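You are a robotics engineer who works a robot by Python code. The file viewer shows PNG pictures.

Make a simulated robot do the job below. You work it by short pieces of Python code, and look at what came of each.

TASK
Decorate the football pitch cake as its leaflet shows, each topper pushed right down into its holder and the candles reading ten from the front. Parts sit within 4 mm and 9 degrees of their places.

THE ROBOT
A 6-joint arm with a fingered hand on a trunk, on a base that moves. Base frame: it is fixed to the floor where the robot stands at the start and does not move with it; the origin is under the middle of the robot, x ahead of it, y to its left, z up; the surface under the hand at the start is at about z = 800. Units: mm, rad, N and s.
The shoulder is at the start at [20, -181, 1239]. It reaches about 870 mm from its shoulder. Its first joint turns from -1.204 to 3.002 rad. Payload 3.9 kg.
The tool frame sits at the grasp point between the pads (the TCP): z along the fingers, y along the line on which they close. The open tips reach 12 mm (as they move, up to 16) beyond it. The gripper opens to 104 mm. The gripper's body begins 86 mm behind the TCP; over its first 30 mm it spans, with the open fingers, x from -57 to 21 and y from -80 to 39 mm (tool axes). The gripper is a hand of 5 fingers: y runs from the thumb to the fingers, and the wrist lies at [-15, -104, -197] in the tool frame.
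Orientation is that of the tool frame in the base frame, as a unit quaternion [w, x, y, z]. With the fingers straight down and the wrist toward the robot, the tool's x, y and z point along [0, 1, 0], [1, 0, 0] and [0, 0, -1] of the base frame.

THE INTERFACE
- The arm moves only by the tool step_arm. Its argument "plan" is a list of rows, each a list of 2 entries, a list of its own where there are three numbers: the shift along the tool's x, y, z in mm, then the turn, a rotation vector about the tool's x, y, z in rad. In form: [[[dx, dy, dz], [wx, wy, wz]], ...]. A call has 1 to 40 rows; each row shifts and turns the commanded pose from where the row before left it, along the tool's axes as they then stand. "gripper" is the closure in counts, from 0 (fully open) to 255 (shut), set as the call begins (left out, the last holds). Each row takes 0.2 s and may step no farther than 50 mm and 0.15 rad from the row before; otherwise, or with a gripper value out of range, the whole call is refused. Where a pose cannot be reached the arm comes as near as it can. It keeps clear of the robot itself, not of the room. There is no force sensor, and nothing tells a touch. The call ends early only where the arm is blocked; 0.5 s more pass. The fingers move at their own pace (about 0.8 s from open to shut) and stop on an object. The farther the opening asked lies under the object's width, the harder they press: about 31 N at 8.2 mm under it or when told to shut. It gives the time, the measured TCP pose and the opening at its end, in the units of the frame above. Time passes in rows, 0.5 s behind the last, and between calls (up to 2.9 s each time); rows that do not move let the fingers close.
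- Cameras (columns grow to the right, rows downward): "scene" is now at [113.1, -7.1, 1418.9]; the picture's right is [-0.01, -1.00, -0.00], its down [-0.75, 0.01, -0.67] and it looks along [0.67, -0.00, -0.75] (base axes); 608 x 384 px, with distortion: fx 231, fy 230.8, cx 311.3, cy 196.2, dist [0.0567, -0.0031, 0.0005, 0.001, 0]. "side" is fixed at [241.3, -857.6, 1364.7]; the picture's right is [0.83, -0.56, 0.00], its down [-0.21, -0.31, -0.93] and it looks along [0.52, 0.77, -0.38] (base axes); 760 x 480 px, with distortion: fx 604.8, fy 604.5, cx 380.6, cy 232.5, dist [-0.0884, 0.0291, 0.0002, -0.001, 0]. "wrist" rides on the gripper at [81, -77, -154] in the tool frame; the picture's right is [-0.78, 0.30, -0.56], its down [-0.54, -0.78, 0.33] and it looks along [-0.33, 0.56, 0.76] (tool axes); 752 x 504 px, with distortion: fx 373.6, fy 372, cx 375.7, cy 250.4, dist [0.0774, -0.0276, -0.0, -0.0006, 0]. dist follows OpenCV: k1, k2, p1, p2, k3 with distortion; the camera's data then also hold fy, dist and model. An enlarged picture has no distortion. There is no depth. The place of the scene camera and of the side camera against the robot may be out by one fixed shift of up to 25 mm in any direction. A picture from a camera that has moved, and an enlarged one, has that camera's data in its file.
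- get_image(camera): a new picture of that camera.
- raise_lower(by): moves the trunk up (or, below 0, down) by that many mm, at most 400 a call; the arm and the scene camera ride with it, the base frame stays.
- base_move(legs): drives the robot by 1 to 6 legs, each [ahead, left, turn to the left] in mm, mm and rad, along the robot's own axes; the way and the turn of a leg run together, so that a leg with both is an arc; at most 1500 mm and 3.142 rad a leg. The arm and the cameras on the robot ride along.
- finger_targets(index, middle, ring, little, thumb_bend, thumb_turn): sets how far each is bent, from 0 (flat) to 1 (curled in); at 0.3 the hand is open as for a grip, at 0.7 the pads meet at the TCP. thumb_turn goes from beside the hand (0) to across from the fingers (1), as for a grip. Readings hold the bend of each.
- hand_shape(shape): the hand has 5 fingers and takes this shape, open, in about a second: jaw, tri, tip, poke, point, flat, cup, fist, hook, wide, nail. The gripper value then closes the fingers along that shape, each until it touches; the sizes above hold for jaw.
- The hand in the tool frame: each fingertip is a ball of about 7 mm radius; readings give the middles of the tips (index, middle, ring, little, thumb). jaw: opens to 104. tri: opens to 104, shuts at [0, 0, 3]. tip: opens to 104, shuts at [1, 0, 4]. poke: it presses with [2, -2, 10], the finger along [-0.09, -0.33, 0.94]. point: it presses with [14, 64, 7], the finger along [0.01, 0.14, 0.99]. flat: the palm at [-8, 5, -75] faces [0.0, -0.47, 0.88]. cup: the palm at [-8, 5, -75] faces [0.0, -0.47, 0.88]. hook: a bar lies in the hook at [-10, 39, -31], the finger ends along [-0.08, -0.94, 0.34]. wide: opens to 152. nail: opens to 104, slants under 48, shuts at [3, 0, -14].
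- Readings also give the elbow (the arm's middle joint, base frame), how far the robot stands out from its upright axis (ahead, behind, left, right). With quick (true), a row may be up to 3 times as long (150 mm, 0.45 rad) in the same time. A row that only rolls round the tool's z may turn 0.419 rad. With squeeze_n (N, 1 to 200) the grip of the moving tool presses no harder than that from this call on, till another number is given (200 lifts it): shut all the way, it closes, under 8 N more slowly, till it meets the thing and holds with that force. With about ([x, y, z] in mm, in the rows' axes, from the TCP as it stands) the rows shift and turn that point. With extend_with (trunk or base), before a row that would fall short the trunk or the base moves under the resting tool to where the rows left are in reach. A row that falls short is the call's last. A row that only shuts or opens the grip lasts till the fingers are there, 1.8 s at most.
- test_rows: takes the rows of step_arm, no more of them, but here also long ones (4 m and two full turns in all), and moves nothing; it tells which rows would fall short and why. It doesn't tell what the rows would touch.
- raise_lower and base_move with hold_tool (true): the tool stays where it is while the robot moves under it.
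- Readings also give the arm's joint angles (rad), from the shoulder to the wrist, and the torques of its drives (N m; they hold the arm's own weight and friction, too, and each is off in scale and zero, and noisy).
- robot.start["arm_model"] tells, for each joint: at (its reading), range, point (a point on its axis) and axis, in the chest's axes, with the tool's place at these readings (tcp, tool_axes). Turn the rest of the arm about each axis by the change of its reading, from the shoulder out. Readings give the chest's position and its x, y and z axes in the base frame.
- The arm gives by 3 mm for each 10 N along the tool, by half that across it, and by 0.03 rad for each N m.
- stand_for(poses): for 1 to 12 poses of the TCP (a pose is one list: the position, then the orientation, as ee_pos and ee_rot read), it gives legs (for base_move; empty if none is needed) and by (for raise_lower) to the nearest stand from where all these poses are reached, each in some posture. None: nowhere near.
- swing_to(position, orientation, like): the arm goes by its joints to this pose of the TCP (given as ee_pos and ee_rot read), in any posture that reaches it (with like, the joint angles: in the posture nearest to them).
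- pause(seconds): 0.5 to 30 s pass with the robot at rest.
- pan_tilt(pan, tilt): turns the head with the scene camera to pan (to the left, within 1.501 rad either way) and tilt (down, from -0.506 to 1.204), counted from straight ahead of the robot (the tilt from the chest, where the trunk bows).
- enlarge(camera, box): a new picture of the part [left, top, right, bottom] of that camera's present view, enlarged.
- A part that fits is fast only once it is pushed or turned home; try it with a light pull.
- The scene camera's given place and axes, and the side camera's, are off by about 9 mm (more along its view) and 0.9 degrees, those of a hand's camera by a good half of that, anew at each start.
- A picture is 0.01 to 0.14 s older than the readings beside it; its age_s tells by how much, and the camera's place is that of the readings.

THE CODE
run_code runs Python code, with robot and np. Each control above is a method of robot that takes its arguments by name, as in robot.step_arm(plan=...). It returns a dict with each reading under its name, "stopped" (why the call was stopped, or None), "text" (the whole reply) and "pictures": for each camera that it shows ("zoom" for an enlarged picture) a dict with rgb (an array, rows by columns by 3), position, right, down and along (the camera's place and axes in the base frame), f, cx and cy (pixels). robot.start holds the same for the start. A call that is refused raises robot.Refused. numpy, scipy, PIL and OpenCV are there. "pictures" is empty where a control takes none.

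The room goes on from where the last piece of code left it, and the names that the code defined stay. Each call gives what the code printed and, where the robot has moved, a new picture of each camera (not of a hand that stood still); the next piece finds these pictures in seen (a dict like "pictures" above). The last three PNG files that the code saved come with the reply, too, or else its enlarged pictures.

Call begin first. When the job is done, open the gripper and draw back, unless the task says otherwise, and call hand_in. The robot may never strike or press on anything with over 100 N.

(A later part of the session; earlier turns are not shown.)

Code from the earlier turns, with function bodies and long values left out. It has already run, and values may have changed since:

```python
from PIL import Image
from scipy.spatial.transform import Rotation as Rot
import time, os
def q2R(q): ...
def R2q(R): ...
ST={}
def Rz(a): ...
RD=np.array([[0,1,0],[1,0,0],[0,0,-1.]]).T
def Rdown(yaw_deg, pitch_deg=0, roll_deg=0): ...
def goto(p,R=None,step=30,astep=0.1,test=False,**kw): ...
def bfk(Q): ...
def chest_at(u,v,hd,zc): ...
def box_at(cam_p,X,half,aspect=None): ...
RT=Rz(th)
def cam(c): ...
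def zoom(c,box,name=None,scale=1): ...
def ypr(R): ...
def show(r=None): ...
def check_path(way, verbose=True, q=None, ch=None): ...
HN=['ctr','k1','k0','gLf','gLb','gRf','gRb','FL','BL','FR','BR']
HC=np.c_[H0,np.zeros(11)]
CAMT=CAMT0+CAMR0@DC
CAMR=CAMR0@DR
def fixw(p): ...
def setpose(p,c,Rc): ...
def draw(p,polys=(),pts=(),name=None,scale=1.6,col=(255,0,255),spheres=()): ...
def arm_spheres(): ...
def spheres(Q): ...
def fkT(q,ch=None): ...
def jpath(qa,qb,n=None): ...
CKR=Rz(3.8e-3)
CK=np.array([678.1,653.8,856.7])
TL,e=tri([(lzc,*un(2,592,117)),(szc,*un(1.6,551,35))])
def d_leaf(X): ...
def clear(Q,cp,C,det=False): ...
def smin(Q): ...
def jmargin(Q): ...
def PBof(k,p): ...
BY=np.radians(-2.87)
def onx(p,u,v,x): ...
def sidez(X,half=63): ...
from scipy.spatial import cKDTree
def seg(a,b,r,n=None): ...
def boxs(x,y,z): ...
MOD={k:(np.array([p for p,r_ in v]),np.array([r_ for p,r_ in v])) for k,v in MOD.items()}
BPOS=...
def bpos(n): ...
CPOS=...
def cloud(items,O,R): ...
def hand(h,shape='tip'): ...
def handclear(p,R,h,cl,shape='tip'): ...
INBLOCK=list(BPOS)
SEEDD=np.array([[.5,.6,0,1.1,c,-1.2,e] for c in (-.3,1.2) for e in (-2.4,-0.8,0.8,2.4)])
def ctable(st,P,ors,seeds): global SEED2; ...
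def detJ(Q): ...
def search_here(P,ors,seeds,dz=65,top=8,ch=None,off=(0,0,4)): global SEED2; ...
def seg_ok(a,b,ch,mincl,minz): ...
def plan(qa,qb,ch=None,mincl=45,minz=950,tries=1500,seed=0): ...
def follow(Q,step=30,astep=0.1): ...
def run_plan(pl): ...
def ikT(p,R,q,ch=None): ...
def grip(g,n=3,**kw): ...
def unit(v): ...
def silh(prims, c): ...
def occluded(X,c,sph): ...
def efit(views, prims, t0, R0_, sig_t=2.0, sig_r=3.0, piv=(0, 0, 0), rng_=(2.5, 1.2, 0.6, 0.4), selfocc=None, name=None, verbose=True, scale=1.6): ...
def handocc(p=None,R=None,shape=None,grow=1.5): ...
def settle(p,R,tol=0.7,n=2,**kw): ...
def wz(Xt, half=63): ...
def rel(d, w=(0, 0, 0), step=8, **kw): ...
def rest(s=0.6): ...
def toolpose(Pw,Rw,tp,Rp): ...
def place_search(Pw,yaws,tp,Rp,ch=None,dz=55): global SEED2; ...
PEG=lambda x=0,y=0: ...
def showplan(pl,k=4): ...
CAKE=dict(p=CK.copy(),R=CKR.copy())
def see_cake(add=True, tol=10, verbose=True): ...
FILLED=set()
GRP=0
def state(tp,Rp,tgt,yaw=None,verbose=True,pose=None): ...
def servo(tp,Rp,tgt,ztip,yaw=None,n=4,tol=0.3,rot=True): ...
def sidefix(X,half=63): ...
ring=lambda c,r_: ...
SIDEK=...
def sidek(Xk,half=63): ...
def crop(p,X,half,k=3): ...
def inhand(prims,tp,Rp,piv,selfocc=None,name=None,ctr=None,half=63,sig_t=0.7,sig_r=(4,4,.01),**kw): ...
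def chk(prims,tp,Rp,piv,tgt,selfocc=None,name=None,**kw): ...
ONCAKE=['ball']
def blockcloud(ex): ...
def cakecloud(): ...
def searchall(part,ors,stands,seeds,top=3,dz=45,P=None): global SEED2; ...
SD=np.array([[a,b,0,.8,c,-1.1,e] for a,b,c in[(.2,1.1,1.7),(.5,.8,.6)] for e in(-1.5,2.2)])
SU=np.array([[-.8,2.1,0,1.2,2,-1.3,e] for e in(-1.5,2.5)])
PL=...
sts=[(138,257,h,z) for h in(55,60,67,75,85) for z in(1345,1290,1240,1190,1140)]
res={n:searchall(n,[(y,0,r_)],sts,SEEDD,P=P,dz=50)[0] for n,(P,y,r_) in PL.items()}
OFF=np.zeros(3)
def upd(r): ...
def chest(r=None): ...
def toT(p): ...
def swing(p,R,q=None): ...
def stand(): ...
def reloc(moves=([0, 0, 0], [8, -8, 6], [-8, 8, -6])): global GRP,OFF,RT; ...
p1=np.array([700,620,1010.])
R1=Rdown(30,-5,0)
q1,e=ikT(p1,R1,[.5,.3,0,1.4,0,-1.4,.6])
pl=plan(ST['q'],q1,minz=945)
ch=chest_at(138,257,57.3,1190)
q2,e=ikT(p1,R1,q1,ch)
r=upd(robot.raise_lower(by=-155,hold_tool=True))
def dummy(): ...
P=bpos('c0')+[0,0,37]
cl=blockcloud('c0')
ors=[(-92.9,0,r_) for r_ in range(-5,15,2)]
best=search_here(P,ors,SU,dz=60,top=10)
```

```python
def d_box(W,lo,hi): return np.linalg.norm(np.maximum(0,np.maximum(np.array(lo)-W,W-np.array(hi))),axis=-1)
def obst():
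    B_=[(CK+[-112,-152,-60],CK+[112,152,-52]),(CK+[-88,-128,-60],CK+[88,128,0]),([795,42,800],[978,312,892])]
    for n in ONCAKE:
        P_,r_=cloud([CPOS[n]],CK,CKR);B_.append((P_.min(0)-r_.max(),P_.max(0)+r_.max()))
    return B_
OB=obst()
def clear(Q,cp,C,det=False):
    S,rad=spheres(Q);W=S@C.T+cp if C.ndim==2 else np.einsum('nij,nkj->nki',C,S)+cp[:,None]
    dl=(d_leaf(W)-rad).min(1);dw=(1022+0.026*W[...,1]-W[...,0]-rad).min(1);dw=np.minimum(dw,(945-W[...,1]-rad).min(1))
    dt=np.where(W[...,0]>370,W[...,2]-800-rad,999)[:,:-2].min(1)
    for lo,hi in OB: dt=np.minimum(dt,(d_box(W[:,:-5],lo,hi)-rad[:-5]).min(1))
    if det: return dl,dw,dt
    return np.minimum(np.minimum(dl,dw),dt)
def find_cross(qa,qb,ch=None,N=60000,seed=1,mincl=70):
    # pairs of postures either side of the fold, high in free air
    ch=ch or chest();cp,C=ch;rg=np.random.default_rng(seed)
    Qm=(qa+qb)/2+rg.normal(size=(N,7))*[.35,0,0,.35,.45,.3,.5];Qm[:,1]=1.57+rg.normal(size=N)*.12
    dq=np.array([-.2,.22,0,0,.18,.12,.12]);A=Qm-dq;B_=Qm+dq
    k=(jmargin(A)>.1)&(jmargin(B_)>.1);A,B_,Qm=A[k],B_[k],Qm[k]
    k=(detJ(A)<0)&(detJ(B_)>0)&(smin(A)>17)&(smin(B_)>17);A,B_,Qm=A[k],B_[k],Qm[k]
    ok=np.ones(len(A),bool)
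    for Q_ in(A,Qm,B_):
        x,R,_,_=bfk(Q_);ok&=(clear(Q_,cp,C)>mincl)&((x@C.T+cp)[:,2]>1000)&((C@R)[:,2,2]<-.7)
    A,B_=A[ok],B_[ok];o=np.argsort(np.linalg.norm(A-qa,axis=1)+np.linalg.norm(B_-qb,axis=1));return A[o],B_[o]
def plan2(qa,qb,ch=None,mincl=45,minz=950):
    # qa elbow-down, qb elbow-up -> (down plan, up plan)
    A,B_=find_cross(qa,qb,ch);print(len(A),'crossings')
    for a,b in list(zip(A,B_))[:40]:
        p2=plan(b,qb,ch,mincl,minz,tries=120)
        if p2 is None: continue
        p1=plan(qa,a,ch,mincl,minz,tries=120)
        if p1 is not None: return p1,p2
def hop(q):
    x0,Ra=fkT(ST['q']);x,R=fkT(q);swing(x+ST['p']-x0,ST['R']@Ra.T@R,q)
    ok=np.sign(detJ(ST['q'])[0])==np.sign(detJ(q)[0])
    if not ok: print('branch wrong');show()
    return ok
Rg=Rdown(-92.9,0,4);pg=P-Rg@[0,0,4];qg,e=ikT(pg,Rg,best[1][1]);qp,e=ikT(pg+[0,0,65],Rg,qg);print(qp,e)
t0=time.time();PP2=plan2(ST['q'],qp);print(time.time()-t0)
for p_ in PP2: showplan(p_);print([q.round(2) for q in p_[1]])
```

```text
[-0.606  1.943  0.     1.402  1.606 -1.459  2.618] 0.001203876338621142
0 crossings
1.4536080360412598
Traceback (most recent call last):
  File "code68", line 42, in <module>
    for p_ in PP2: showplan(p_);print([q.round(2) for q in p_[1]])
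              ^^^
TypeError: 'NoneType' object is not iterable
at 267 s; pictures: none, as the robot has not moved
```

```python
def find_cross(qa,qb,ch=None,N=80000,seed=1,mincl=60):
    ch=ch or chest();cp,C=ch;rg=np.random.default_rng(seed)
    Qm=(qa+qb)/2+rg.normal(size=(N,7))*[.45,0,0,.35,.5,.35,.6];Qm[:,1]=1.57+rg.normal(size=N)*.15
    dq=np.array([-.25,.27,0,0,.2,.15,.12]);A=Qm-dq;B_=Qm+dq
    k=(jmargin(A)>.1)&(jmargin(B_)>.1);A,B_,Qm=A[k],B_[k],Qm[k];n1=len(A)
    k=(detJ(A)<0)&(detJ(B_)>0)&(smin(A)>15)&(smin(B_)>15);A,B_,Qm=A[k],B_[k],Qm[k];n2=len(A)
    ok=np.ones(len(A),bool)
    for Q_ in(A,Qm,B_):
        x,R,_,_=bfk(Q_);ok&=(clear(Q_,cp,C)>mincl)&((x@C.T+cp)[:,2]>990)&((C@R)[:,2,2]<-.6)
    A,B_=A[ok],B_[ok];print(n1,n2,len(A));o=np.argsort(np.linalg.norm(A-qa,axis=1)+np.linalg.norm(B_-qb,axis=1));return A[o],B_[o]
A,B_=find_cross(ST['q'],qp)
for a,b in list(zip(A,B_))[:5]: print(a.round(2),fkT(a)[0].round(),ypr(fkT(a)[1]).round(),fkT(b)[0].round(),ypr(fkT(b)[1]).round())
```

```text
47226 16405 34
[ 1.36  1.2   0.    1.61  0.71 -1.74  1.07] [ 888.  257. 1390.] [-13.  13.  48.] [ 899.  198. 1380.] [-19.  13.  40.]
[ 1.44  1.23  0.    1.44  0.16 -1.7   0.96] [ 929.   94. 1402.] [-44.  19.  45.] [ 923.   24. 1464.] [-47.  33.  42.]
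[ 1.41  1.2   0.    1.19  0.04 -1.89  1.01] [ 942.   68. 1285.] [-52.   0.  28.] [ 931.  -79. 1376.] [-64.  18.  33.]
[ 1.3   1.22  0.    1.66  0.89 -1.72  0.97] [ 864.  294. 1376.] [ 0. 16. 42.] [ 873.  245. 1351.] [-6. 10. 34.]
[ 1.36  1.24  0.    1.51  0.72 -1.7   0.87] [ 909.  225. 1376.] [-10.  17.  41.] [ 911.  158. 1389.] [-17.  17.  35.]
at 267 s; pictures: none, as the robot has not moved
```

```python
def chest_here(zc):
    u,v,h,z=stand();a=chest_at(u,v,h,zc);b=chest_at(u,v,h,z);cp,C=chest();return cp+a[0]-b[0],a[1]@b[1].T@C
for zc in(1270,1290,1310,1340):
    print(zc);best=search_here(P,[(87.1,0,r_) for r_ in range(-20,11,3)],SD,dz=55,top=2,ch=chest_here(zc))
```

```text
1270
(87.1, 0, -8) score 28 leaf 35 wall 91 smin 11 jm 0.30 [-0.07  1.29  0.    0.88  2.06 -1.04 -1.51]
(87.1, 0, -5) score 25 leaf 25 wall 88 smin 17 jm 0.61 [ 0.11  1.22  0.    0.77  1.91 -1.18 -1.5 ]
1290
(87.1, 0, -11) score 36 leaf 40 wall 94 smin 14 jm 0.31 [-0.11  1.26  0.    0.9   2.06 -0.96 -1.55]
(87.1, 0, -8) score 31 leaf 31 wall 91 smin 19 jm 0.58 [ 0.05  1.21  0.    0.79  1.94 -1.09 -1.54]
1310
(87.1, 0, -11) score 37 leaf 37 wall 94 smin 22 jm 0.58 [ 0.01  1.18  0.    0.81  1.94 -1.01 -1.59]
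(87.1, 0, -14) score 32 leaf 32 wall 96 smin 18 jm 0.37 [-0.12  1.22  0.    0.9   2.05 -0.89 -1.6 ]
1340
(87.1, 0, -14) score 32 leaf 32 wall 96 smin 24 jm 0.70 [ 0.07  1.1   0.    0.74  1.88 -0.97 -1.68]
(87.1, 0, -11) score 30 leaf 39 wall 94 smin 12 jm 0.51 [ 0.27  1.06  0.    0.55  1.75 -1.1  -1.72]
at 267 s; pictures: none, as the robot has not moved
```

```python
def prep(P,o,seeds,dz=60,off=(0,0,4)):
    b=search_here(P,[o],seeds,dz=dz,top=1,off=off);Rg=Rdown(*o);pg=np.array(P)-Rg@np.array(off)
    qg,e=ikT(pg,Rg,b[0][1]);q=qg
    for s in np.linspace(0,dz,7)[1:]: q,e2=ikT(pg+[0,0,s],Rg,q)
    assert e<1 and e2<1 and np.sign(detJ(q)[0])==np.sign(detJ(qg)[0])
    return pg,Rg,qg,q
r=upd(robot.raise_lower(by=120));show()
pg,Rg,qg,qp=prep(P,(87.1,0,-11),SD,dz=55);print('hand clear',handclear(pg,Rg,28,cl),pg)
# come in along the block's length, above the toppers
qv,e=ikT(pg+[0,70,80],Rg,qp);print(e,qv,smin(qv[None]))
pl=plan(ST['q'],qv,minz=940,tries=800);showplan(pl)
c_,e_,Qs=check_path([(pg+[0,0,55],Rg)],q=qv,ch=chest());print(smin(Qs).min())
```

```text
t 269.2 p [ 703.2  619.2 1124.7] ypr [30.1 -5.1  0.1] open 35.2 q [ 0.94  0.02  0.    1.38 -0.23 -1.8   0.35] cz 1310.6
(87.1, 0, -11) score 36 leaf 36 wall 94 smin 23 jm 0.60 [ 0.03  1.17  0.    0.79  1.93 -1.02 -1.59]
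hand clear 22.194977738327587 [887.478 132.145 863.627]
0.04141744178244515 [-0.194  1.394  0.     1.18   2.032 -0.841 -1.254] [24.113]
L 3.48 cross None minclear 36 minsm 24
709 615 1116 (32 -5 0) | 749 589 1075 (43 -4 0) | 783 558 1042 (53 -3 0) | 813 522 1020 (62 0 -1) | 840 485 1010 (69 2 -2) | 863 449 1012 (75 6 -5) | 884 415 1026 (81 11 -9) | 883 347 979 (83 7 -8) | 882 282 953 (85 4 -8) | 884 226 943 (86 1 -9)
  to [887. 132. 919.] [ 87.  -0. -11.] minclear 39 ikerr 0.0 maxdq 0.06 [-0.28  1.4   0.    0.97  2.26 -0.9  -1.55]
22.279932802836623
at 269 s; pictures: scene, wrist, side
```

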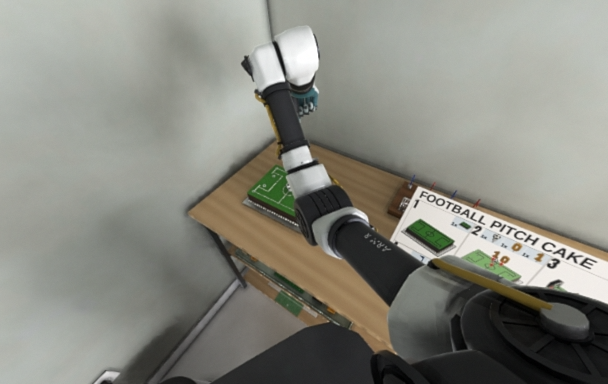

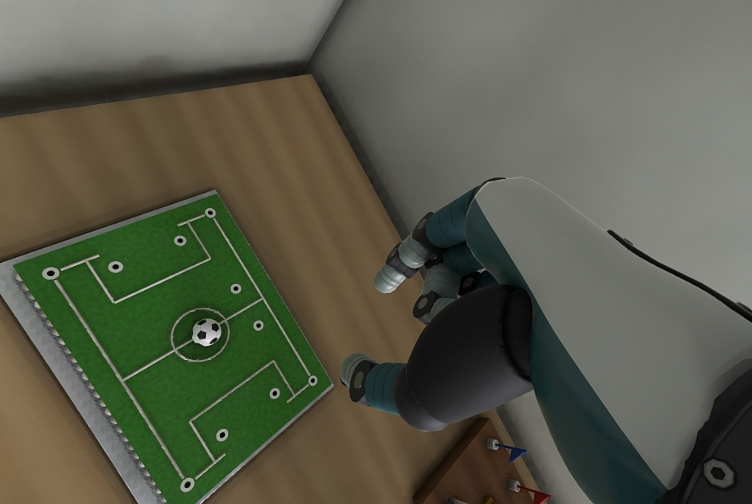

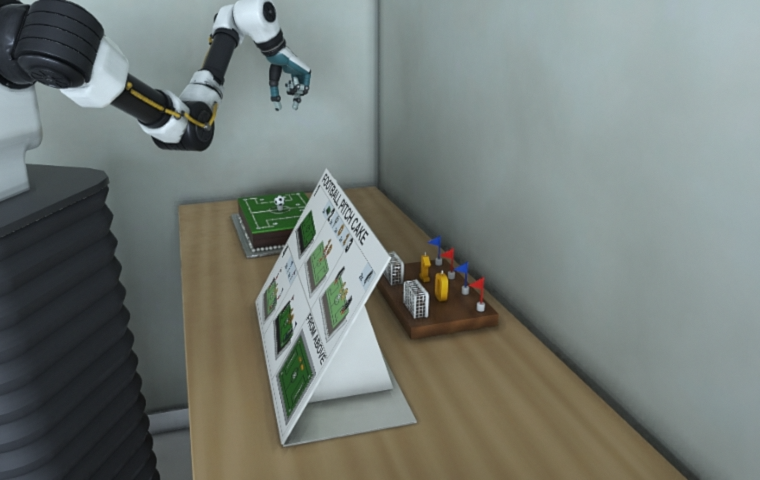

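```python
def arc(c,r_,a0,a1,n=5): return [(c[0]+r_*np.cos(t),c[1]+r_*np.sin(t)) for t in np.radians(np.linspace(a0,a1,n))]
OL0=arc((5,11),11,-90,0)+arc((5,41),11,0,90)+arc((-5,41),11,90,180)+arc((-5,11),11,180,270)
C0P=[('prism',OL0,6.0,0.8),('cyl',[0,0,53],[0,0,59.5],0.6)]
OL1=[(-13,0),(13,0),(13,8),(5,8),(5,40.5),(12.8,34.3),(16.8,39.5),(5,50.3),(5,52),(-5,52),(-5,8),(-13,8)]
C1P=[('prism',OL1,6.0,0.6),('cyl',[0,0,53],[0,0,59.5],0.6)]
def partpose(n): return bpos(n),Rz(BY+np.radians(BPOS[n][3]))
def totool(Pw,Rw): return ST['R'].T@(Pw-ST['p']),ST['R'].T@Rw
grip(146);ok=run_plan(pl);show()
if ok:
    goto(pg+[0,0,55],Rg,step=15);goto(pg+[0,0,30],Rg,step=10);rest();show()
    tp,Rp=totool(*partpose('c0'))
    z=wz(tp+Rp@[0,0,30],80)
    tp,Rp=efit([(z,handocc())],C0P,tp,Rp,sig_t=2,sig_r=[.3,.3,2],piv=[0,0,26],name='a.png');print('part at',ST['p']+ST['R']@tp,ypr(ST['R']@Rp@RD))
    zz=sidez([850,150,960],150);draw(zz,spheres=arm_spheres(),name='b.png',scale=1.2)
```

```text
t 278.6 p [893.7 200.3 943.8] ypr [ 87.    0.4 -11.1] open 42.3 q [-0.21  1.42  0.    1.19  2.05 -0.82 -1.25] cz 1309.0
t 282.4 p [887.  130.8 891.6] ypr [ 87.5  -0.5 -11.1] open 42.3 q [-0.27  1.35  0.    1.    2.2  -0.87 -1.53] cz 1309.0
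efit n 144 med 0.03 in 0.99; dt [ 0.36  0.17 -2.14] dr [0.1 0.3 0.5] sd [0.19 0.19 0.46] [0.2 0.2 0.5]
part at [887.358 132.361 824.731] [-2.378 -0.284  0.06 ]
at 282 s; pictures: scene, wrist, side, a.png, b.png
```

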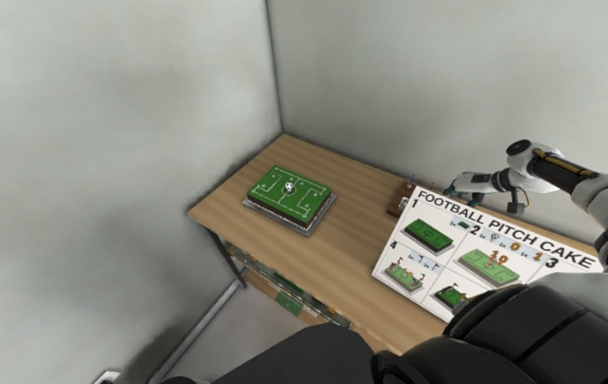

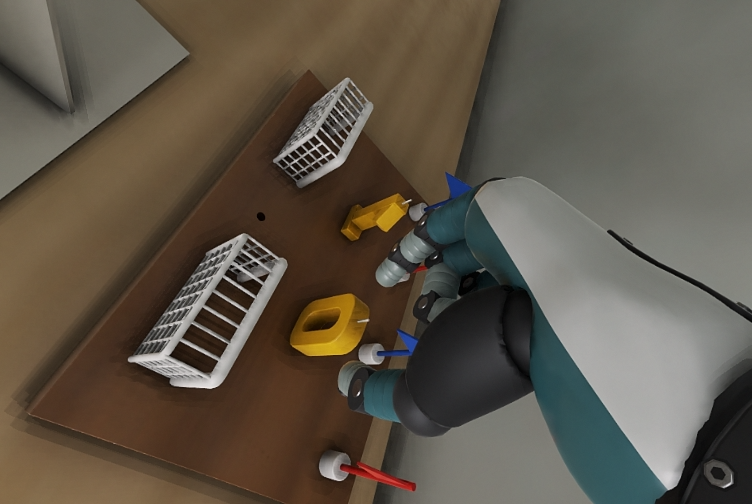

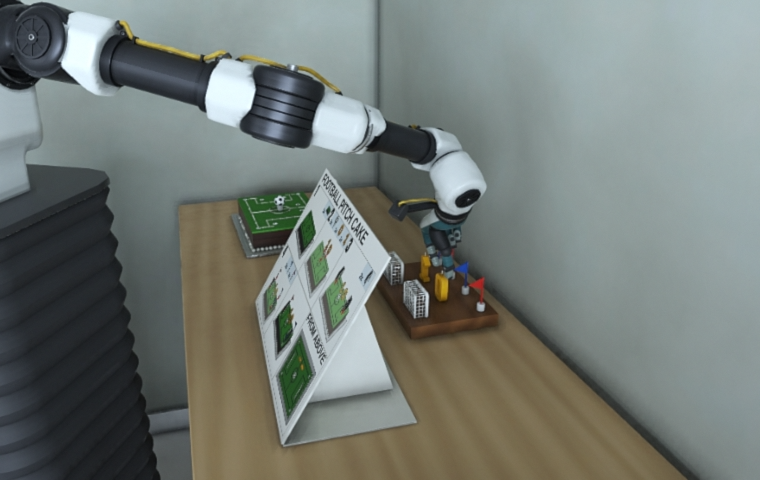

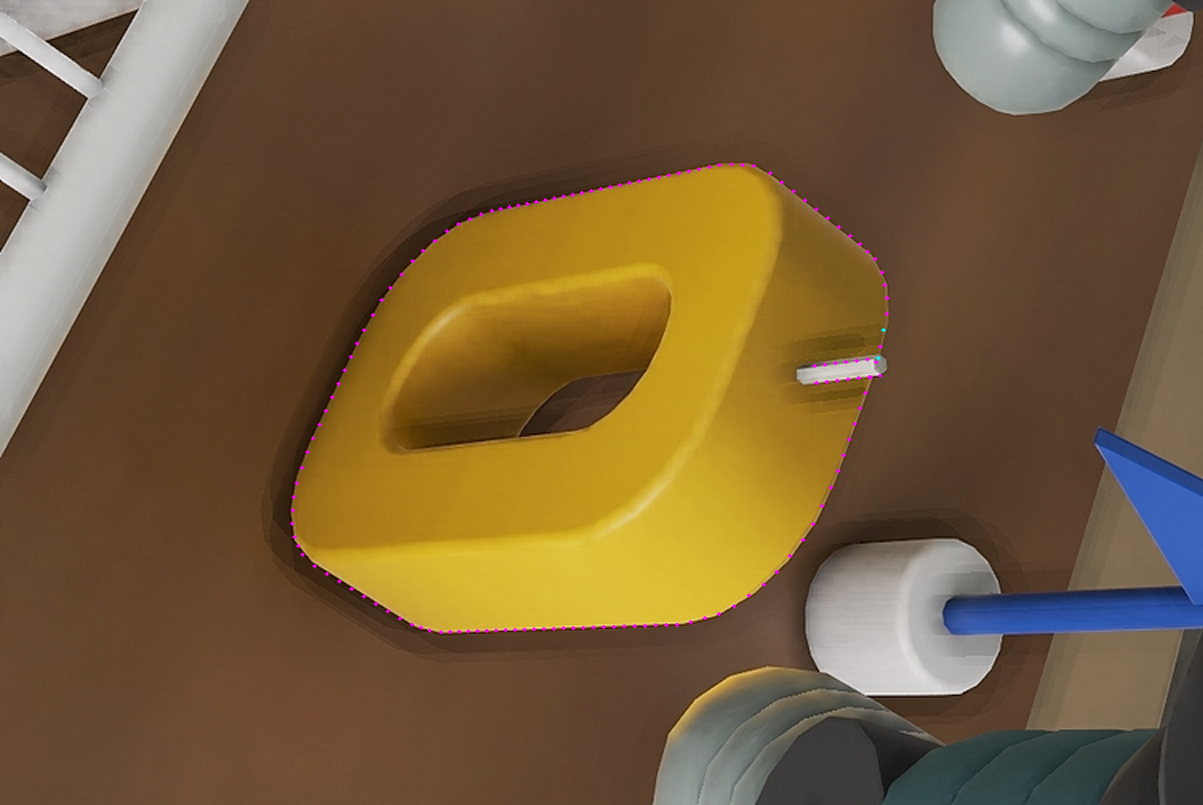

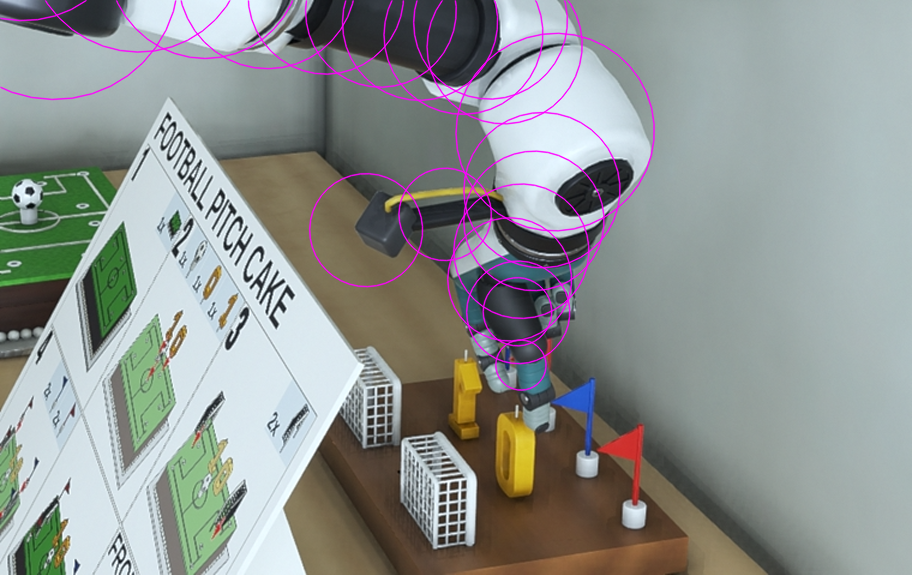

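```python
PINCH=np.array([0.4,-0.2,3.8])
def approach(prims,tp,Rp,gp,piv,pinch=None,name=None,half=80,ctr=(0,0,25),selfocc=None,n=2,yawfix=None):
    pinch=PINCH if pinch is None else np.array(pinch)
    for i in range(n):
        d=tp+Rp@np.array(gp,float)-pinch
        if i>0 and np.linalg.norm(d)<0.7: break
        rel(ST['R']@d,step=6);rest();tp=tp-d
        z=wz(tp+Rp@np.array(ctr,float),half)
        tp,Rp=efit([(z,handocc())],prims,tp,Rp,sig_t=1.5,sig_r=[.3,.3,2],piv=piv,name=name,selfocc=selfocc,verbose=False)
        print('grasp point in tool',(tp+Rp@np.array(gp,float)).round(2),'part at',(ST['p']+ST['R']@tp).round(1),'pinch axis in part',Rp[1].round(3))
    return tp,Rp
def refit(prims,tp,Rp,piv,name=None,half=80,ctr=(0,0,20),selfocc=None,sig_r=(4,4,4),rng_=(2.5,1.2,0.6,0.4)):
    z=wz(tp+Rp@np.array(ctr,float),half)
    tp,Rp=efit([(z,handocc())],prims,tp,Rp,sig_t=1.0,sig_r=sig_r,piv=piv,name=name,selfocc=selfocc,rng_=rng_,scale=1.2)
    Rw=ST['R']@Rp;print('   pivot in tool',(tp+Rp@np.array(piv,float)).round(2),'tilt',np.degrees(Rw[:2,2]).round(1),'yaw %.1f'%np.degrees(np.arctan2(Rw[1,0],Rw[0,0])),'open',ST['r']['opening']);return tp,Rp
tp,Rp=approach(C0P,tp,Rp,[0,0,37],[0,0,26])
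if np.linalg.norm(tp+Rp@[0,0,37]-PINCH)<1.5:
    grip(255,5,squeeze_n=10);rest();tp,Rp=refit(C0P,tp,Rp,[0,0,37],'a.png')
    rel([0,0,8],step=2);rel([0,0,22],step=5);rest();show()
    tp,Rp=refit(C0P+PEG(),tp,Rp,[0,0,37],'b.png',ctr=(0,0,15))
    Image.fromarray(crop(sidez(bpos('c0')+[0,0,45]),bpos('c0')+[0,0,45],170,2)['rgb']).save('c.png')
```

```text
grasp point in tool [-0.23 -1.06  4.69] part at [885.6 130.8 825. ] pinch axis in part [-0.002  1.    -0.009]
grasp point in tool [0.79 0.07 4.04] part at [886.5 131.8 825.7] pinch axis in part [-0.     1.    -0.009]
efit n 119 med 0.04 in 0.94; dt [-0.03  0.52  0.  ] dr [-0.8  0.2 -0.1] sd [0.31 0.29 0.51] [0.3 0.3 0.5]
   pivot in tool [0.76 0.59 4.04] tilt [0.5 0.8] yaw -2.6 open 28.6
t 291.5 p [885.5 132.7 895.8] ypr [ 87.5  -0.5 -11.1] open 28.6 q [-0.28  1.36  0.    1.01  2.21 -0.87 -1.52] cz 1309.0
efit n 132 med 0.03 in 0.93; dt [-0.06  0.07  0.11] dr [-0.3  0.   0.1] sd [0.29 0.29 0.51] [0.3 0.3 0.5]
   pivot in tool [0.7  0.66 4.15] tilt [0.5 1. ] yaw -2.5 open 28.6
at 292 s; pictures: scene, wrist, side, a.png, b.png, c.png
```

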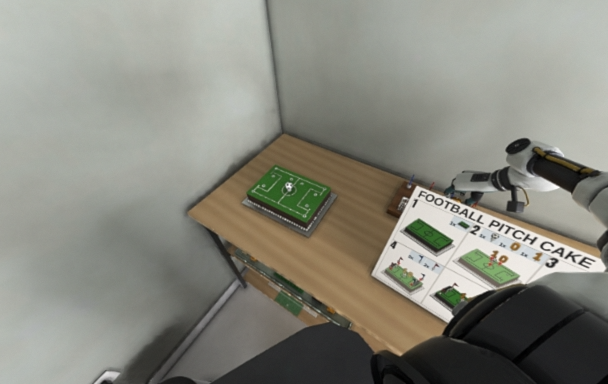

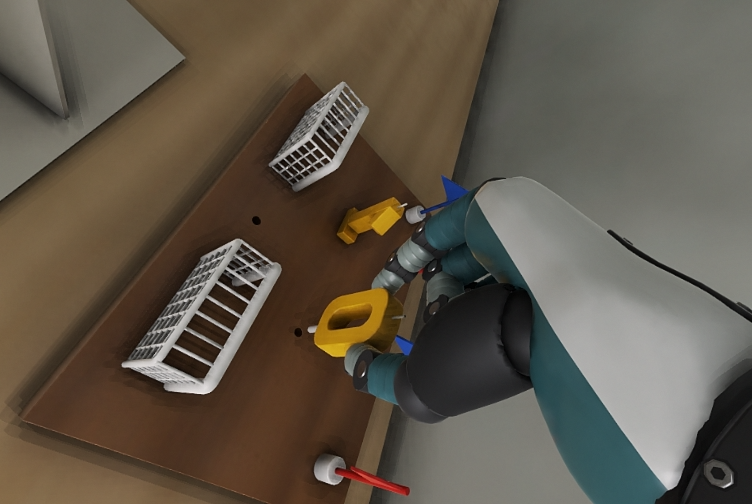

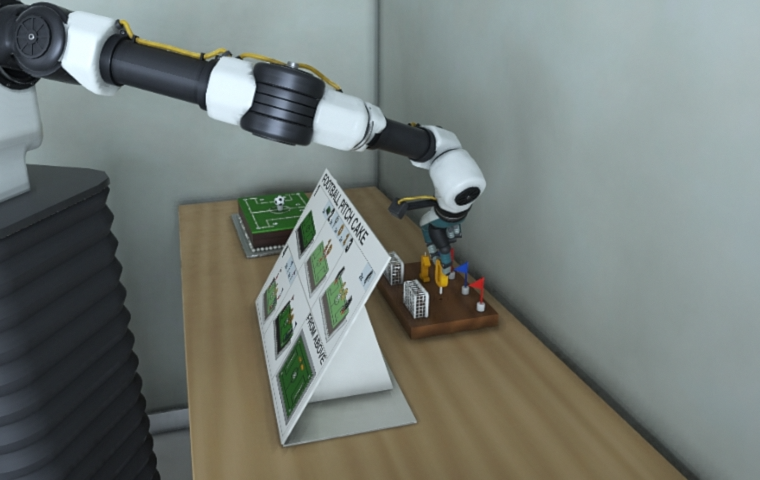

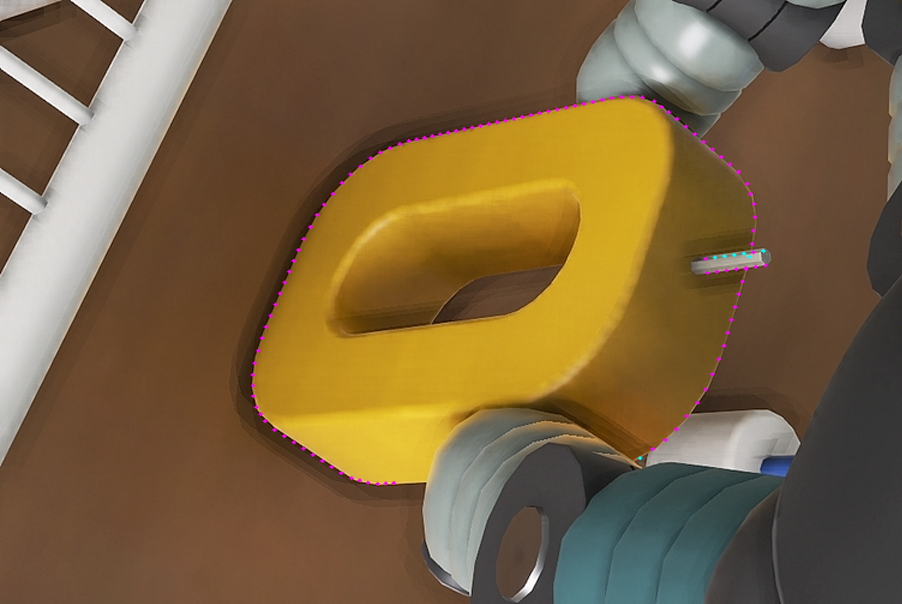

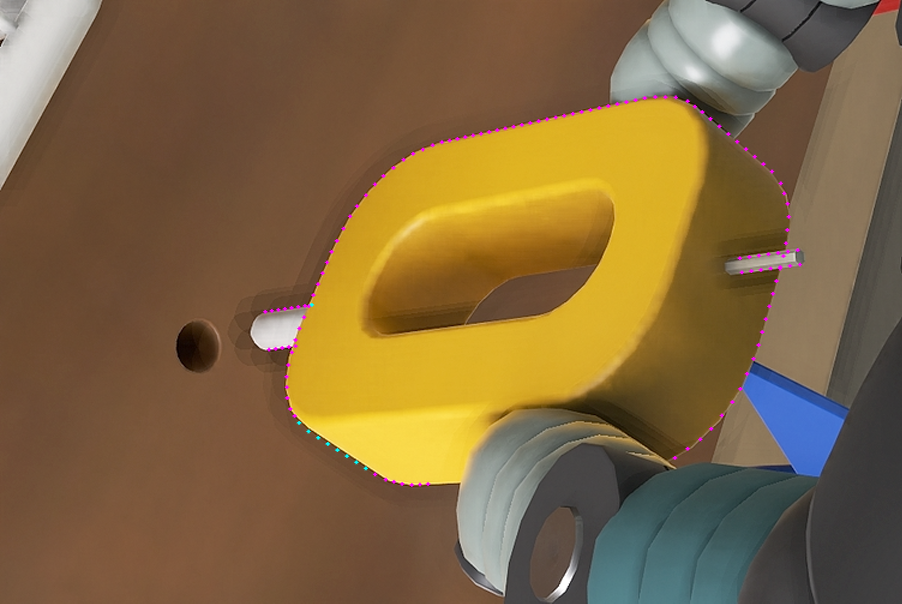

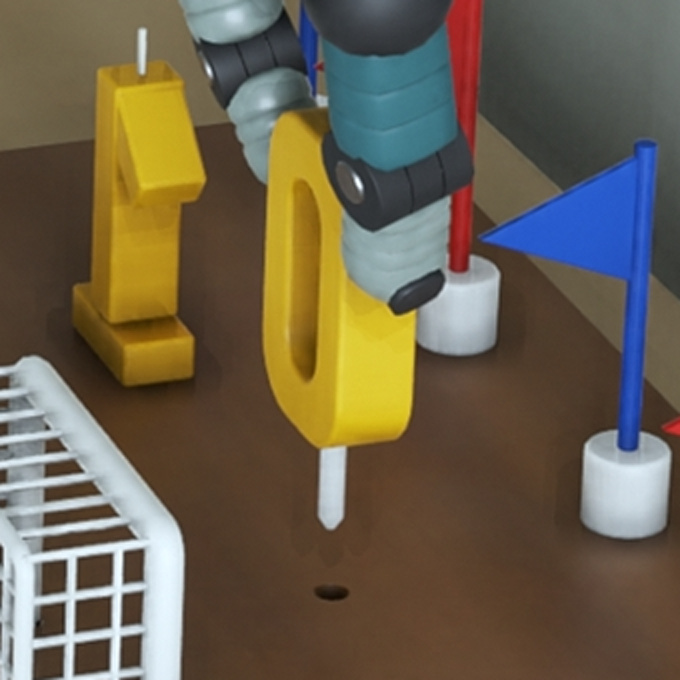

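```python
INBLOCK.remove('c0')
def held_clear(Qs,kind,tp,Rp,ch=None):
    cp,C=ch or chest();x,R,_,_=bfk(Qs);x=x@C.T+cp;R=C@R
    dp=ST['p']-fkT(ST['q'])[0]
    Pm,rm=MOD[kind];pegs=[[0,y,z] for y in((-30,30) if kind=='goal' else(0,)) for z in(-17,-12,-6)]
    Pm=np.vstack([Pm[::3],pegs]);Pt=Pm@Rp.T+tp
    cl=blockcloud(None);ck=cakecloud();tr=cKDTree(np.vstack([cl[0],ck[0]]));rr=np.r_[cl[1],ck[1]];out=[]
    for a,b in zip(x,R):
        W=Pt@b.T+a+dp;d,j=tr.query(W);d=(d-rr[j]).min()-2
        d=min(d,d_box(W,CK+[-88,-128,-60],CK+[88,128,0]).min(),d_box(W,[795,42,800],[978,312,823]).min());out.append(d)
    return np.array(out)
def carry_plan(kind,tp,Rp,way,tgt,yaw,dz=70,minz=975):
    c_,e_,Qs=check_path(way);print('exit: smin %.0f'%smin(Qs).min(),'held %.0f'%held_clear(Qs,kind,tp,Rp)[2:].min(),'branch',set(np.sign(detJ(Qs))))
    poses,out=place_search(CAKE['p']+CAKE['R']@np.r_[tgt,0],[yaw],tp,Rp,dz=dz)
    pp,Rq=poses[0];qp,e=ikT(pp+[0,0,dz],Rq,out[5][0])
    pl=plan(Qs[-1],qp,minz=minz,tries=600);showplan(pl,6);print('held %.0f'%held_clear(pl[2],kind,tp,Rp).min());return pl,pp,Rq
way=[([886,135,922],Rg),([880,165,956],Rg),([875,240,975],Rdown(87,0,-8)),([850,380,1010],Rdown(85,0,-8))]
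pl,pp,Rq=carry_plan('c0',tp,Rp,way,[52,-24],0.2)
```

```text
to [886. 135. 922.] [ 87.  -0. -11.] minclear 38 ikerr 0.0 maxdq 0.12 [-0.38  1.46  0.    1.02  2.38 -0.84 -1.56]
  to [880. 165. 956.] [ 87.  -0. -11.] minclear 37 ikerr 16.7 maxdq 0.22 [-0.83  1.8   0.    1.01  2.86 -0.74 -1.83]
  to [875. 240. 975.] [87. -0. -8.] minclear 45 ikerr 82.6 maxdq 0.24 [-0.87  1.96  0.    1.06  2.86 -0.72 -1.7 ]
  to [ 850.  380. 1010.] [85.  0. -8.] minclear 76 ikerr 134.0 maxdq 0.04 [-0.94  2.31  0.    1.15  2.86 -0.56 -1.52]
exit: smin 0 held 20 branch {np.float64(1.0), np.float64(-1.0)}
0.2 [ 90.   1. -12.] score 104 leaf 104 wall 263 smin 87 jm 0.59[ 0.67  0.19  0.    1.13  0.42 -1.17 -0.75]
L 4.06 cross (np.int64(7), np.int64(15)) minclear 50 minsm 2
911 311 1043 (99 -19 -20) | 903 260 1070 (96 -10 -17) | 881 273 1068 (97 0 -14) | 874 325 1047 (93 9 -11) | 856 432 1037 (89 18 -5) | 807 580 1085 (88 24 0) | 774 620 1038 (89 15 -3) | 742 628 982 (90 4 -9)
held 49
at 292 s; pictures: none, as the robot has not moved
```

```python
def make_valid(kind=None,tp=None,Rp=None,ch=None,h=28,shape='tip',ex=None,branch=None):
    cp,C=ch or chest();dp=ST['p']-fkT(ST['q'])[0] if ch is None else np.zeros(3)
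    Hp,Hr=hand(h,shape);Hp,Hr=Hp[::2],Hr[::2]+1
    if kind:
        Pm,rm=MOD[kind];k=max(1,len(Pm)//40);pegs=np.array([[0,y,z] for y in((-30,30) if kind=='goal' else(0,)) for z in(-16.5,-11,-5)],float)
        Hp=np.vstack([Hp,np.vstack([Pm[::k],pegs])@Rp.T+tp]);Hr=np.r_[Hr,rm[::k]+2,np.full(len(pegs),2.)]
    cl=blockcloud(ex);ck=cakecloud();tr=cKDTree(np.vstack([cl[0],ck[0]]));rr=np.r_[cl[1],ck[1]]
    def f(Q):
        x,R,_,_=bfk(Q);x=x@C.T+cp+dp;R=C@R;W=np.einsum('nij,kj->nki',R,Hp)+x[:,None]
        near=W[...,2].min(1)<1000;dh=np.full(len(Q),70.)
        if near.any():
            Wn=W[near];d,j=tr.query(Wn.reshape(-1,3),distance_upper_bound=90);d=np.minimum(d,90)-np.r_[rr,0][j];d=d.reshape(len(Wn),-1)
            d=np.minimum(d,np.minimum(d_box(Wn,CK+[-88,-128,-60],CK+[88,128,0]),d_box(Wn,[795,42,800],[978,312,823])));d=np.minimum(d,Wn[...,2]-800)
            dh[near]=(d-Hr).min(1)
        dh=np.minimum(dh,(d_leaf(W)-Hr).min(1))
        dl,dw,dt=clear(Q,cp+dp,C,True)
        return np.c_[np.minimum(dl,dt),dw,dh,smin(Q)*np.sign(detJ(Q))*branch,jmargin(Q),-R[:,2,2]]
    return f
WANT=np.array([45,35,30,24,.12,.62])
def rrt(qa,qb,valid,want=WANT,iters=1500,seed=0):
    rg=np.random.default_rng(seed);va,vb=valid(np.array([qa,qb]))
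    def ok(Q):
        # the wanted margins, eased down near the two ends to what the ends themselves have
        v=valid(Q);req=np.tile(want,(len(Q),1)).astype(float)
        for q,ve in((qa,va),(qb,vb)):
            s=np.clip((np.linalg.norm(Q-q,axis=1)-.15)/.9,0,1)[:,None];lo=np.minimum(want,ve-[3,3,2,2.5,.02,.05]);req=np.minimum(req,lo+(want-lo)*s)
        return (v>=req).all(1)
    def free(a,b):
        n=int(np.ceil(np.abs(b-a).max()/.03))+1;return ok(a+(b-a)*np.linspace(0,1,n+1)[1:,None]).all()
    path=None
    if free(qa,qb): path=[qa,qb]
    Ta=([qa],[-1]);Tb=([qb],[-1]);m=np.arange(7)!=2;sw=False
    for it in range(iters):
        if path: break
        base=qa+(qb-qa)*rg.uniform(0,1);qr=base+rg.normal(size=7)*.45*m
        i=np.linalg.norm(np.array(Ta[0])-qr,axis=1).argmin();d=qr-Ta[0][i];qn=Ta[0][i]+d*min(1,rg.choice([.12,.3])/np.linalg.norm(d))
        if free(Ta[0][i],qn):
            Ta[0].append(qn);Ta[1].append(i);j=np.linalg.norm(np.array(Tb[0])-qn,axis=1).argmin()
            while True:
                d=qn-Tb[0][j];L=np.linalg.norm(d);q2=Tb[0][j]+d*min(1,.35/L)
                if not free(Tb[0][j],q2): break
                Tb[0].append(q2);Tb[1].append(j);j=len(Tb[0])-1
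                if L<=.35:
                    def tr_(T_,k):
                        o=[]
                        while k>=0:o.append(T_[0][k]);k=T_[1][k]
                        return o
                    path=tr_(Ta,len(Ta[0])-1)[::-1]+tr_(Tb,j)[1:]
                    if sw:path=path[::-1]
                    break
        Ta,Tb=Tb,Ta;sw=not sw
    if path is None: return None
    for k in range(120):
        if len(path)<3: break
        P_=np.vstack([path[0][None]]+[jpath(a,b)[1:] for a,b in zip(path[:-1],path[1:])]);idx=np.cumsum([0]+[len(jpath(a,b))-1 for a,b in zip(path[:-1],path[1:])])
        i,j=sorted(rg.integers(0,len(P_),2))
        if j-i>2 and ((idx>i)&(idx<j)).any() and free(P_[i],P_[j]):
            path=[p for p,ii in zip(path,idx) if ii<i]+[P_[i],P_[j]]+[p for p,ii in zip(path,idx) if ii>j]
    Qs=np.vstack([jpath(a,b)[1:] for a,b in zip(path[:-1],path[1:])]);keep=[0]
    for i in range(1,len(Qs)):
        if np.abs(Qs[i]-Qs[keep[-1]]).max()>.025 or i==len(Qs)-1: keep.append(i)
    Qs=Qs[keep];v=valid(Qs);print('path n',len(Qs),'min leaf/wall/hand/smin/jm/down',v.min(0).round(2),'ends',va.round(1),vb.round(1))
    return (sum(np.linalg.norm(b-a) for a,b in zip(path[:-1],path[1:])),path,Qs,None)
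def place_q(tp,Rp,tgt,yaw,dz=60,ch=None):
    poses,out=place_search(CAKE['p']+CAKE['R']@np.r_[tgt,0],[yaw],tp,Rp,dz=dz,ch=ch)
    pp,Rq=poses[0];qp,e=ikT(pp+[0,0,dz],Rq,out[5][0],ch);return qp
def trace(pl,k=6):
    cp,C=chest();x,R,_,_=bfk(pl[2]);x=x@C.T+cp;print(' | '.join('%d %d %d (%d %d %d)'%(*a,*ypr(C@b)) for a,b in list(zip(x,R))[::k]))
rel([0,0,15],step=6);show()
qp=place_q(tp,Rp,[52,-24],0.2);t0=time.time()
pl=rrt(ST['q'].copy(),qp,make_valid('c0',tp,Rp,h=22,branch=-1));print(time.time()-t0);trace(pl,4)
```

```text
t 292.5 p [886.5 132.4 913.1] ypr [ 87.5  -0.5 -11.1] open 28.6 q [-0.38  1.45  0.    1.03  2.35 -0.83 -1.56] cz 1309.0
0.2 [ 90.   1. -12.] score 104 leaf 104 wall 263 smin 87 jm 0.59[ 0.67  0.19  0.    1.13  0.42 -1.17 -0.75]
path n 38 min leaf/wall/hand/smin/jm/down [38.93 84.58 20.79 20.81  0.54  0.91] ends [38.9 94.8 20.4 20.5  0.5  1. ] [118.2 262.4  39.6  96.8   0.6   1. ]
3.0337018966674805
883 140 916 (88 0 -11) | 885 172 932 (91 -1 -11) | 895 205 960 (95 -2 -13) | 900 242 972 (95 -2 -15) | 899 298 973 (95 -1 -16) | 899 365 994 (93 0 -19) | 897 436 1038 (91 3 -22) | 867 493 1021 (90 3 -20) | 824 542 990 (90 2 -17) | 750 612 962 (90 1 -12)
at 293 s; pictures: scene, wrist, side
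```

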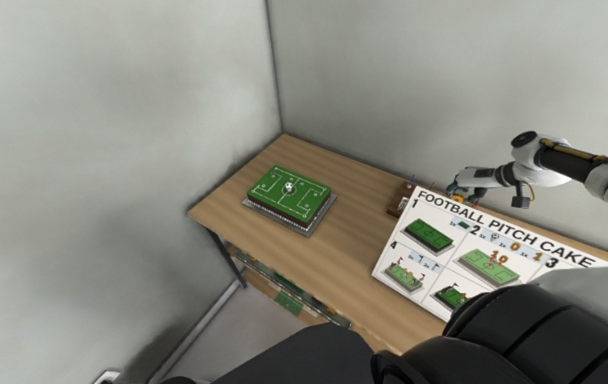

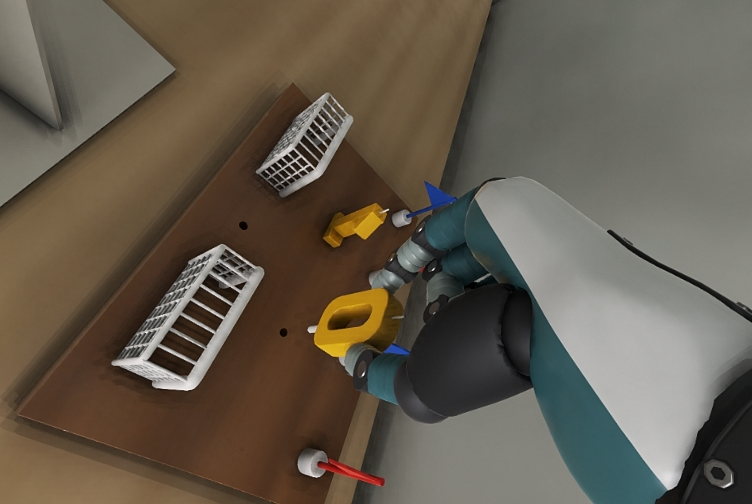

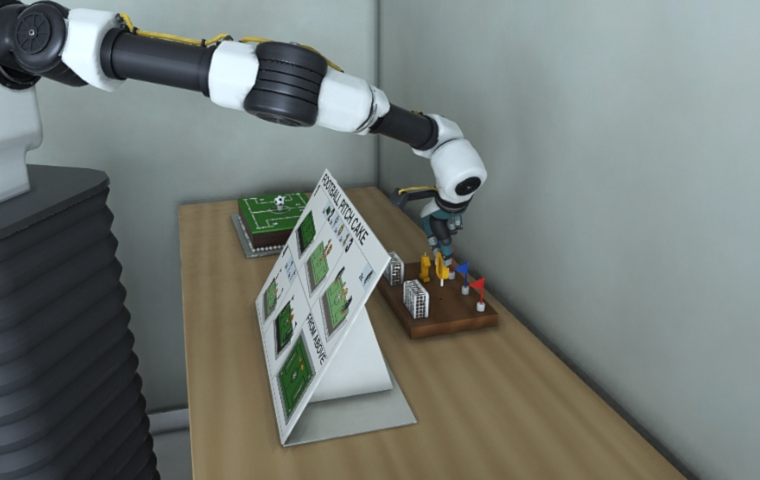

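```python
ok=follow(pl[2],step=16,astep=.08);rest();show()
def two_view(prims,tp,Rp,piv,tgt,name='a.png',selfocc=None,half=80,ctr=(0,0,15),sig_t=1.5,side=True):
    pt,Rt=see_cake(verbose=False);z=wz(tp+Rp@np.array(ctr,float),half);zc=setpose(z,pt+Rt@CAMT,Rt@CAMR);views=[(zc,handocc(pt,Rt))]
    X=pt+Rt@(tp+Rp@np.array(ctr,float))
    if side:
        Hp,Hr=handocc(pt,Rt);a,b=CKR.T@(np.array([554,275,805.])-CK),CKR.T@(TL-CK);Lp=np.array([a+(b-a)*t+[s,0,0] for t in np.linspace(0,1,60) for s in(12,30,50)])
        views.append((crop(sidek(X),X,110,2.4),(np.vstack([Hp,Lp]),np.r_[Hr,np.full(len(Lp),13.)])))
    tk,Rk=efit(views,prims,pt+Rt@tp,Rt@Rp,sig_t=sig_t,sig_r=[3,3,3],piv=piv,selfocc=selfocc,name=name,scale=1.1)
    tp,Rp=Rt.T@(tk-pt),Rt.T@Rk;state(tp,Rp,tgt,pose=(pt,Rt));return tp,Rp
if ok:
    tp,Rp=refit(C0P+PEG(),tp,Rp,[0,0,37],ctr=(0,0,15))
    servo(tp,Rp,[52,-24],4.,yaw=0,n=3);show()
    tp,Rp=two_view(C0P+PEG(),tp,Rp,[0,0,37],[52,-24])
```

```text
t 305.9 p [735.6 627.7 956. ] ypr [ 89.9   0.7 -11.5] open 27.3 q [ 0.7   0.2   0.    1.26  0.41 -1.32 -0.69] cz 1310.6
efit n 131 med 0.03 in 0.90; dt [-0.23  0.4   0.43] dr [-0.  -0.1  0.5] sd [0.3  0.3  0.51] [0.3 0.3 0.5]
   pivot in tool [0.47 1.06 4.58] tilt [ 0.  -0.1] yaw 0.4 open 27.3
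tip [ 4.73 -0.31 38.93] seat [ 4.76 -0.33 56.93] tilt [ 0.1 -0.1] yaw 0.1
tip [0.33 0.58 3.55] seat [ 0.34  0.55 21.55] tilt [ 0.  -0.1] yaw 0.1
tip [ 0.02 -0.15  3.52] seat [ 0.05 -0.17 21.52] tilt [ 0.1 -0.1] yaw 0.1
t 309.1 p [729.7 628.7 920.2] ypr [ 89.9   0.7 -11.5] open 28.9 q [ 0.66  0.19  0.    1.21  0.41 -1.23 -0.71] cz 1310.6
efit n 104 med 0.05 in 0.77; efit n 102 med 0.04 in 0.92; dt [ 1.38  1.28 -1.64] dr [-0.5  0.1  0.5] sd [0.09 0.09 0.12] [0.2 0.2 0.2]
tip [1.33 0.65 1.88] seat [ 1.38  0.78 19.88] tilt [0.2 0.4] yaw 0.7
at 309 s; pictures: scene, wrist, side, a.png
```

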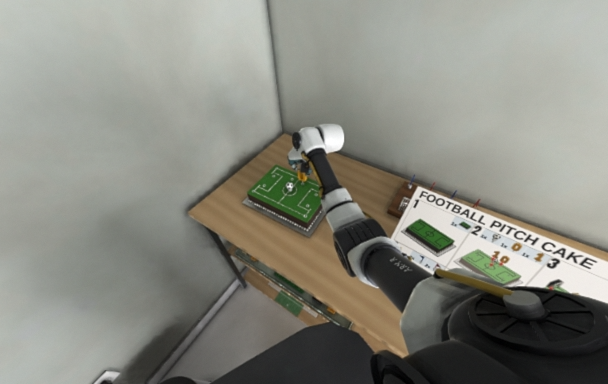

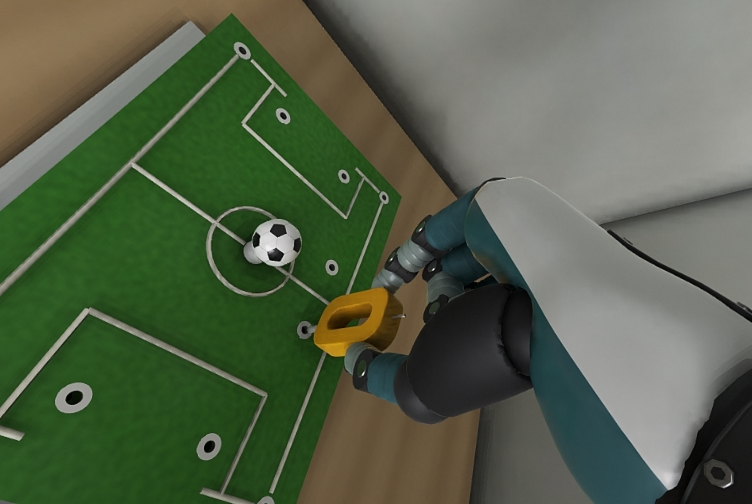

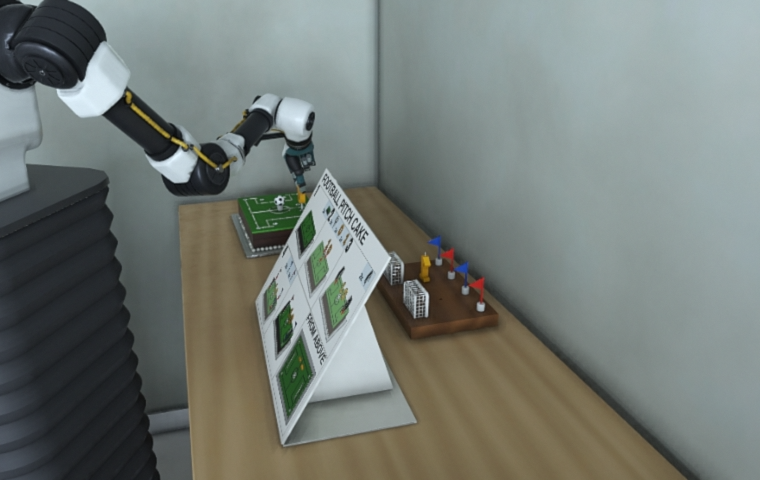

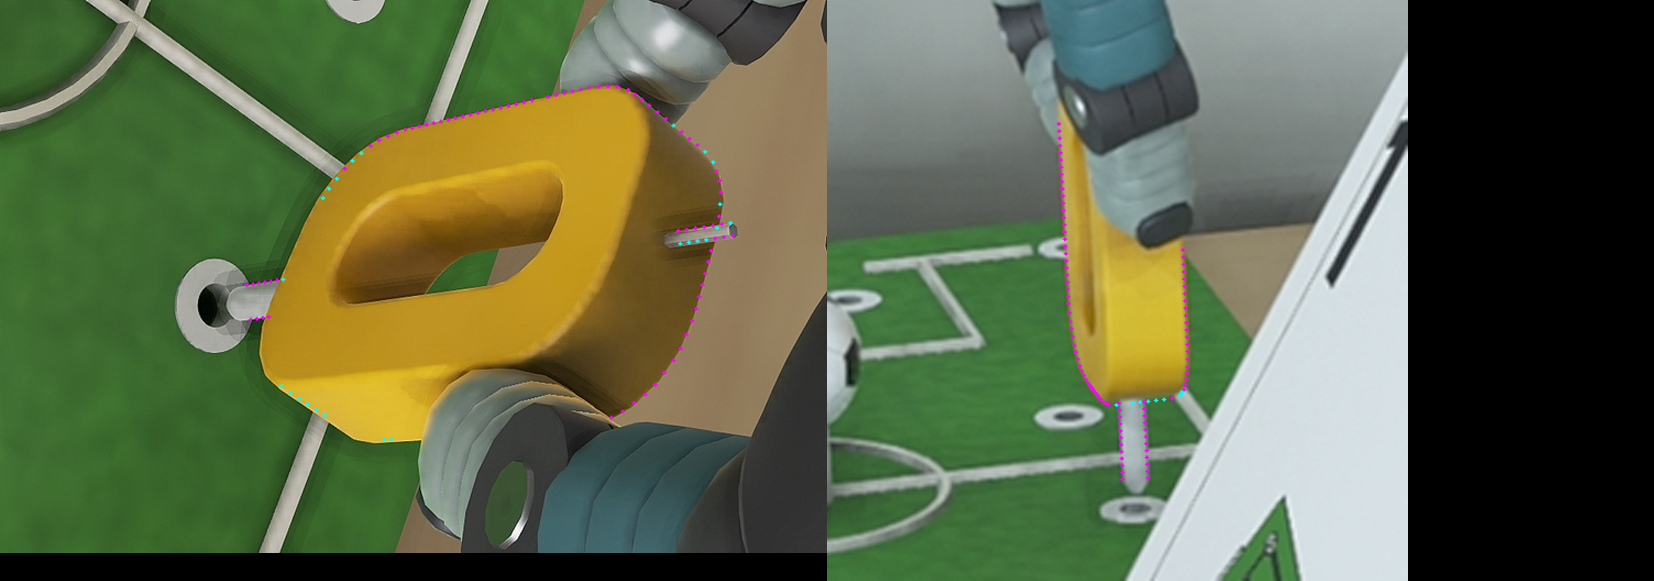

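```python
def leafocc():
    a,b=CKR.T@(np.array([554,275,805.])-CK),CKR.T@(TL-CK);Lp=np.array([a+(b-a)*t+[s,0,0] for t in np.linspace(0,1,60) for s in(12,30,50,70)]);return Lp,np.full(len(Lp),13.)
def joinocc(*os): return np.vstack([o[0] for o in os]),np.concatenate([o[1] for o in os])
def cakeocc():
    P_,r_=cloud([CPOS[n] for n in ONCAKE],np.zeros(3),np.eye(3));return P_,r_+2
def sidek(Xk,half=63,occ=None,verbose=False):
    global SIDEK
    p=setpose(cam('side'),*SIDEK);z=setpose(zoom('side',box_at(p,Xk,half)),*SIDEK)
    prims=[('circ',HC[i],5.85,0) for i in range(11) if HN[i] not in FILLED]
    oc=joinocc(leafocc(),cakeocc(),*([occ] if occ is not None else []))
    t,R=efit([(z,oc)],prims,np.zeros(3),np.eye(3),sig_t=[2,.3,1],sig_r=[.01,.01,.05],rng_=(1.6,1.0,.7),verbose=verbose)
    SIDEK=(R.T@(SIDEK[0]-t),R.T@SIDEK[1]);return setpose(z,*SIDEK)
z=sidek([20,0,10],verbose=True);z=sidek([20,0,10],verbose=True)
draw(crop(z,[20,-20,10],150,3),polys=[ring(HC[i],5.85) for i in range(11)],name='b.png',scale=1)
tp,Rp=refit(C0P+PEG(),tp,Rp,[0,0,37],ctr=(0,0,15))
tp,Rp=two_view(C0P+PEG(),tp,Rp,[0,0,37],[52,-24])
```

```text
efit n 258 med 0.11 in 0.67; dt [0.72 0.01 0.17] dr [-0.  0. -0.] sd [0.08 0.29 0.11] [0. 0. 0.]
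efit n 256 med 0.11 in 0.66; dt [ 0.01 -0.   -0.  ] dr [-0.  0. -0.] sd [0.09 0.29 0.11] [0. 0. 0.]
efit n 133 med 0.06 in 0.92; dt [ 0.46 -0.4  -0.57] dr [-0.6  0.9 -1. ] sd [0.3  0.3  0.52] [0.3 0.3 0.5]
   pivot in tool [-0.09  1.93  5.91] tilt [1. 1.] yaw -0.1 open 28.9
efit n 127 med 0.06 in 0.84; efit n 102 med 0.04 in 0.96; dt [-0.24 -0.22  0.19] dr [ 0.4 -0.7  1. ] sd [0.09 0.09 0.11] [0.2 0.2 0.2]
tip [ 0.32 -0.18  2.37] seat [ 0.46  0.   20.36] tilt [0.4 0.6] yaw 0.6
at 309 s; pictures: b.png, a.png
```

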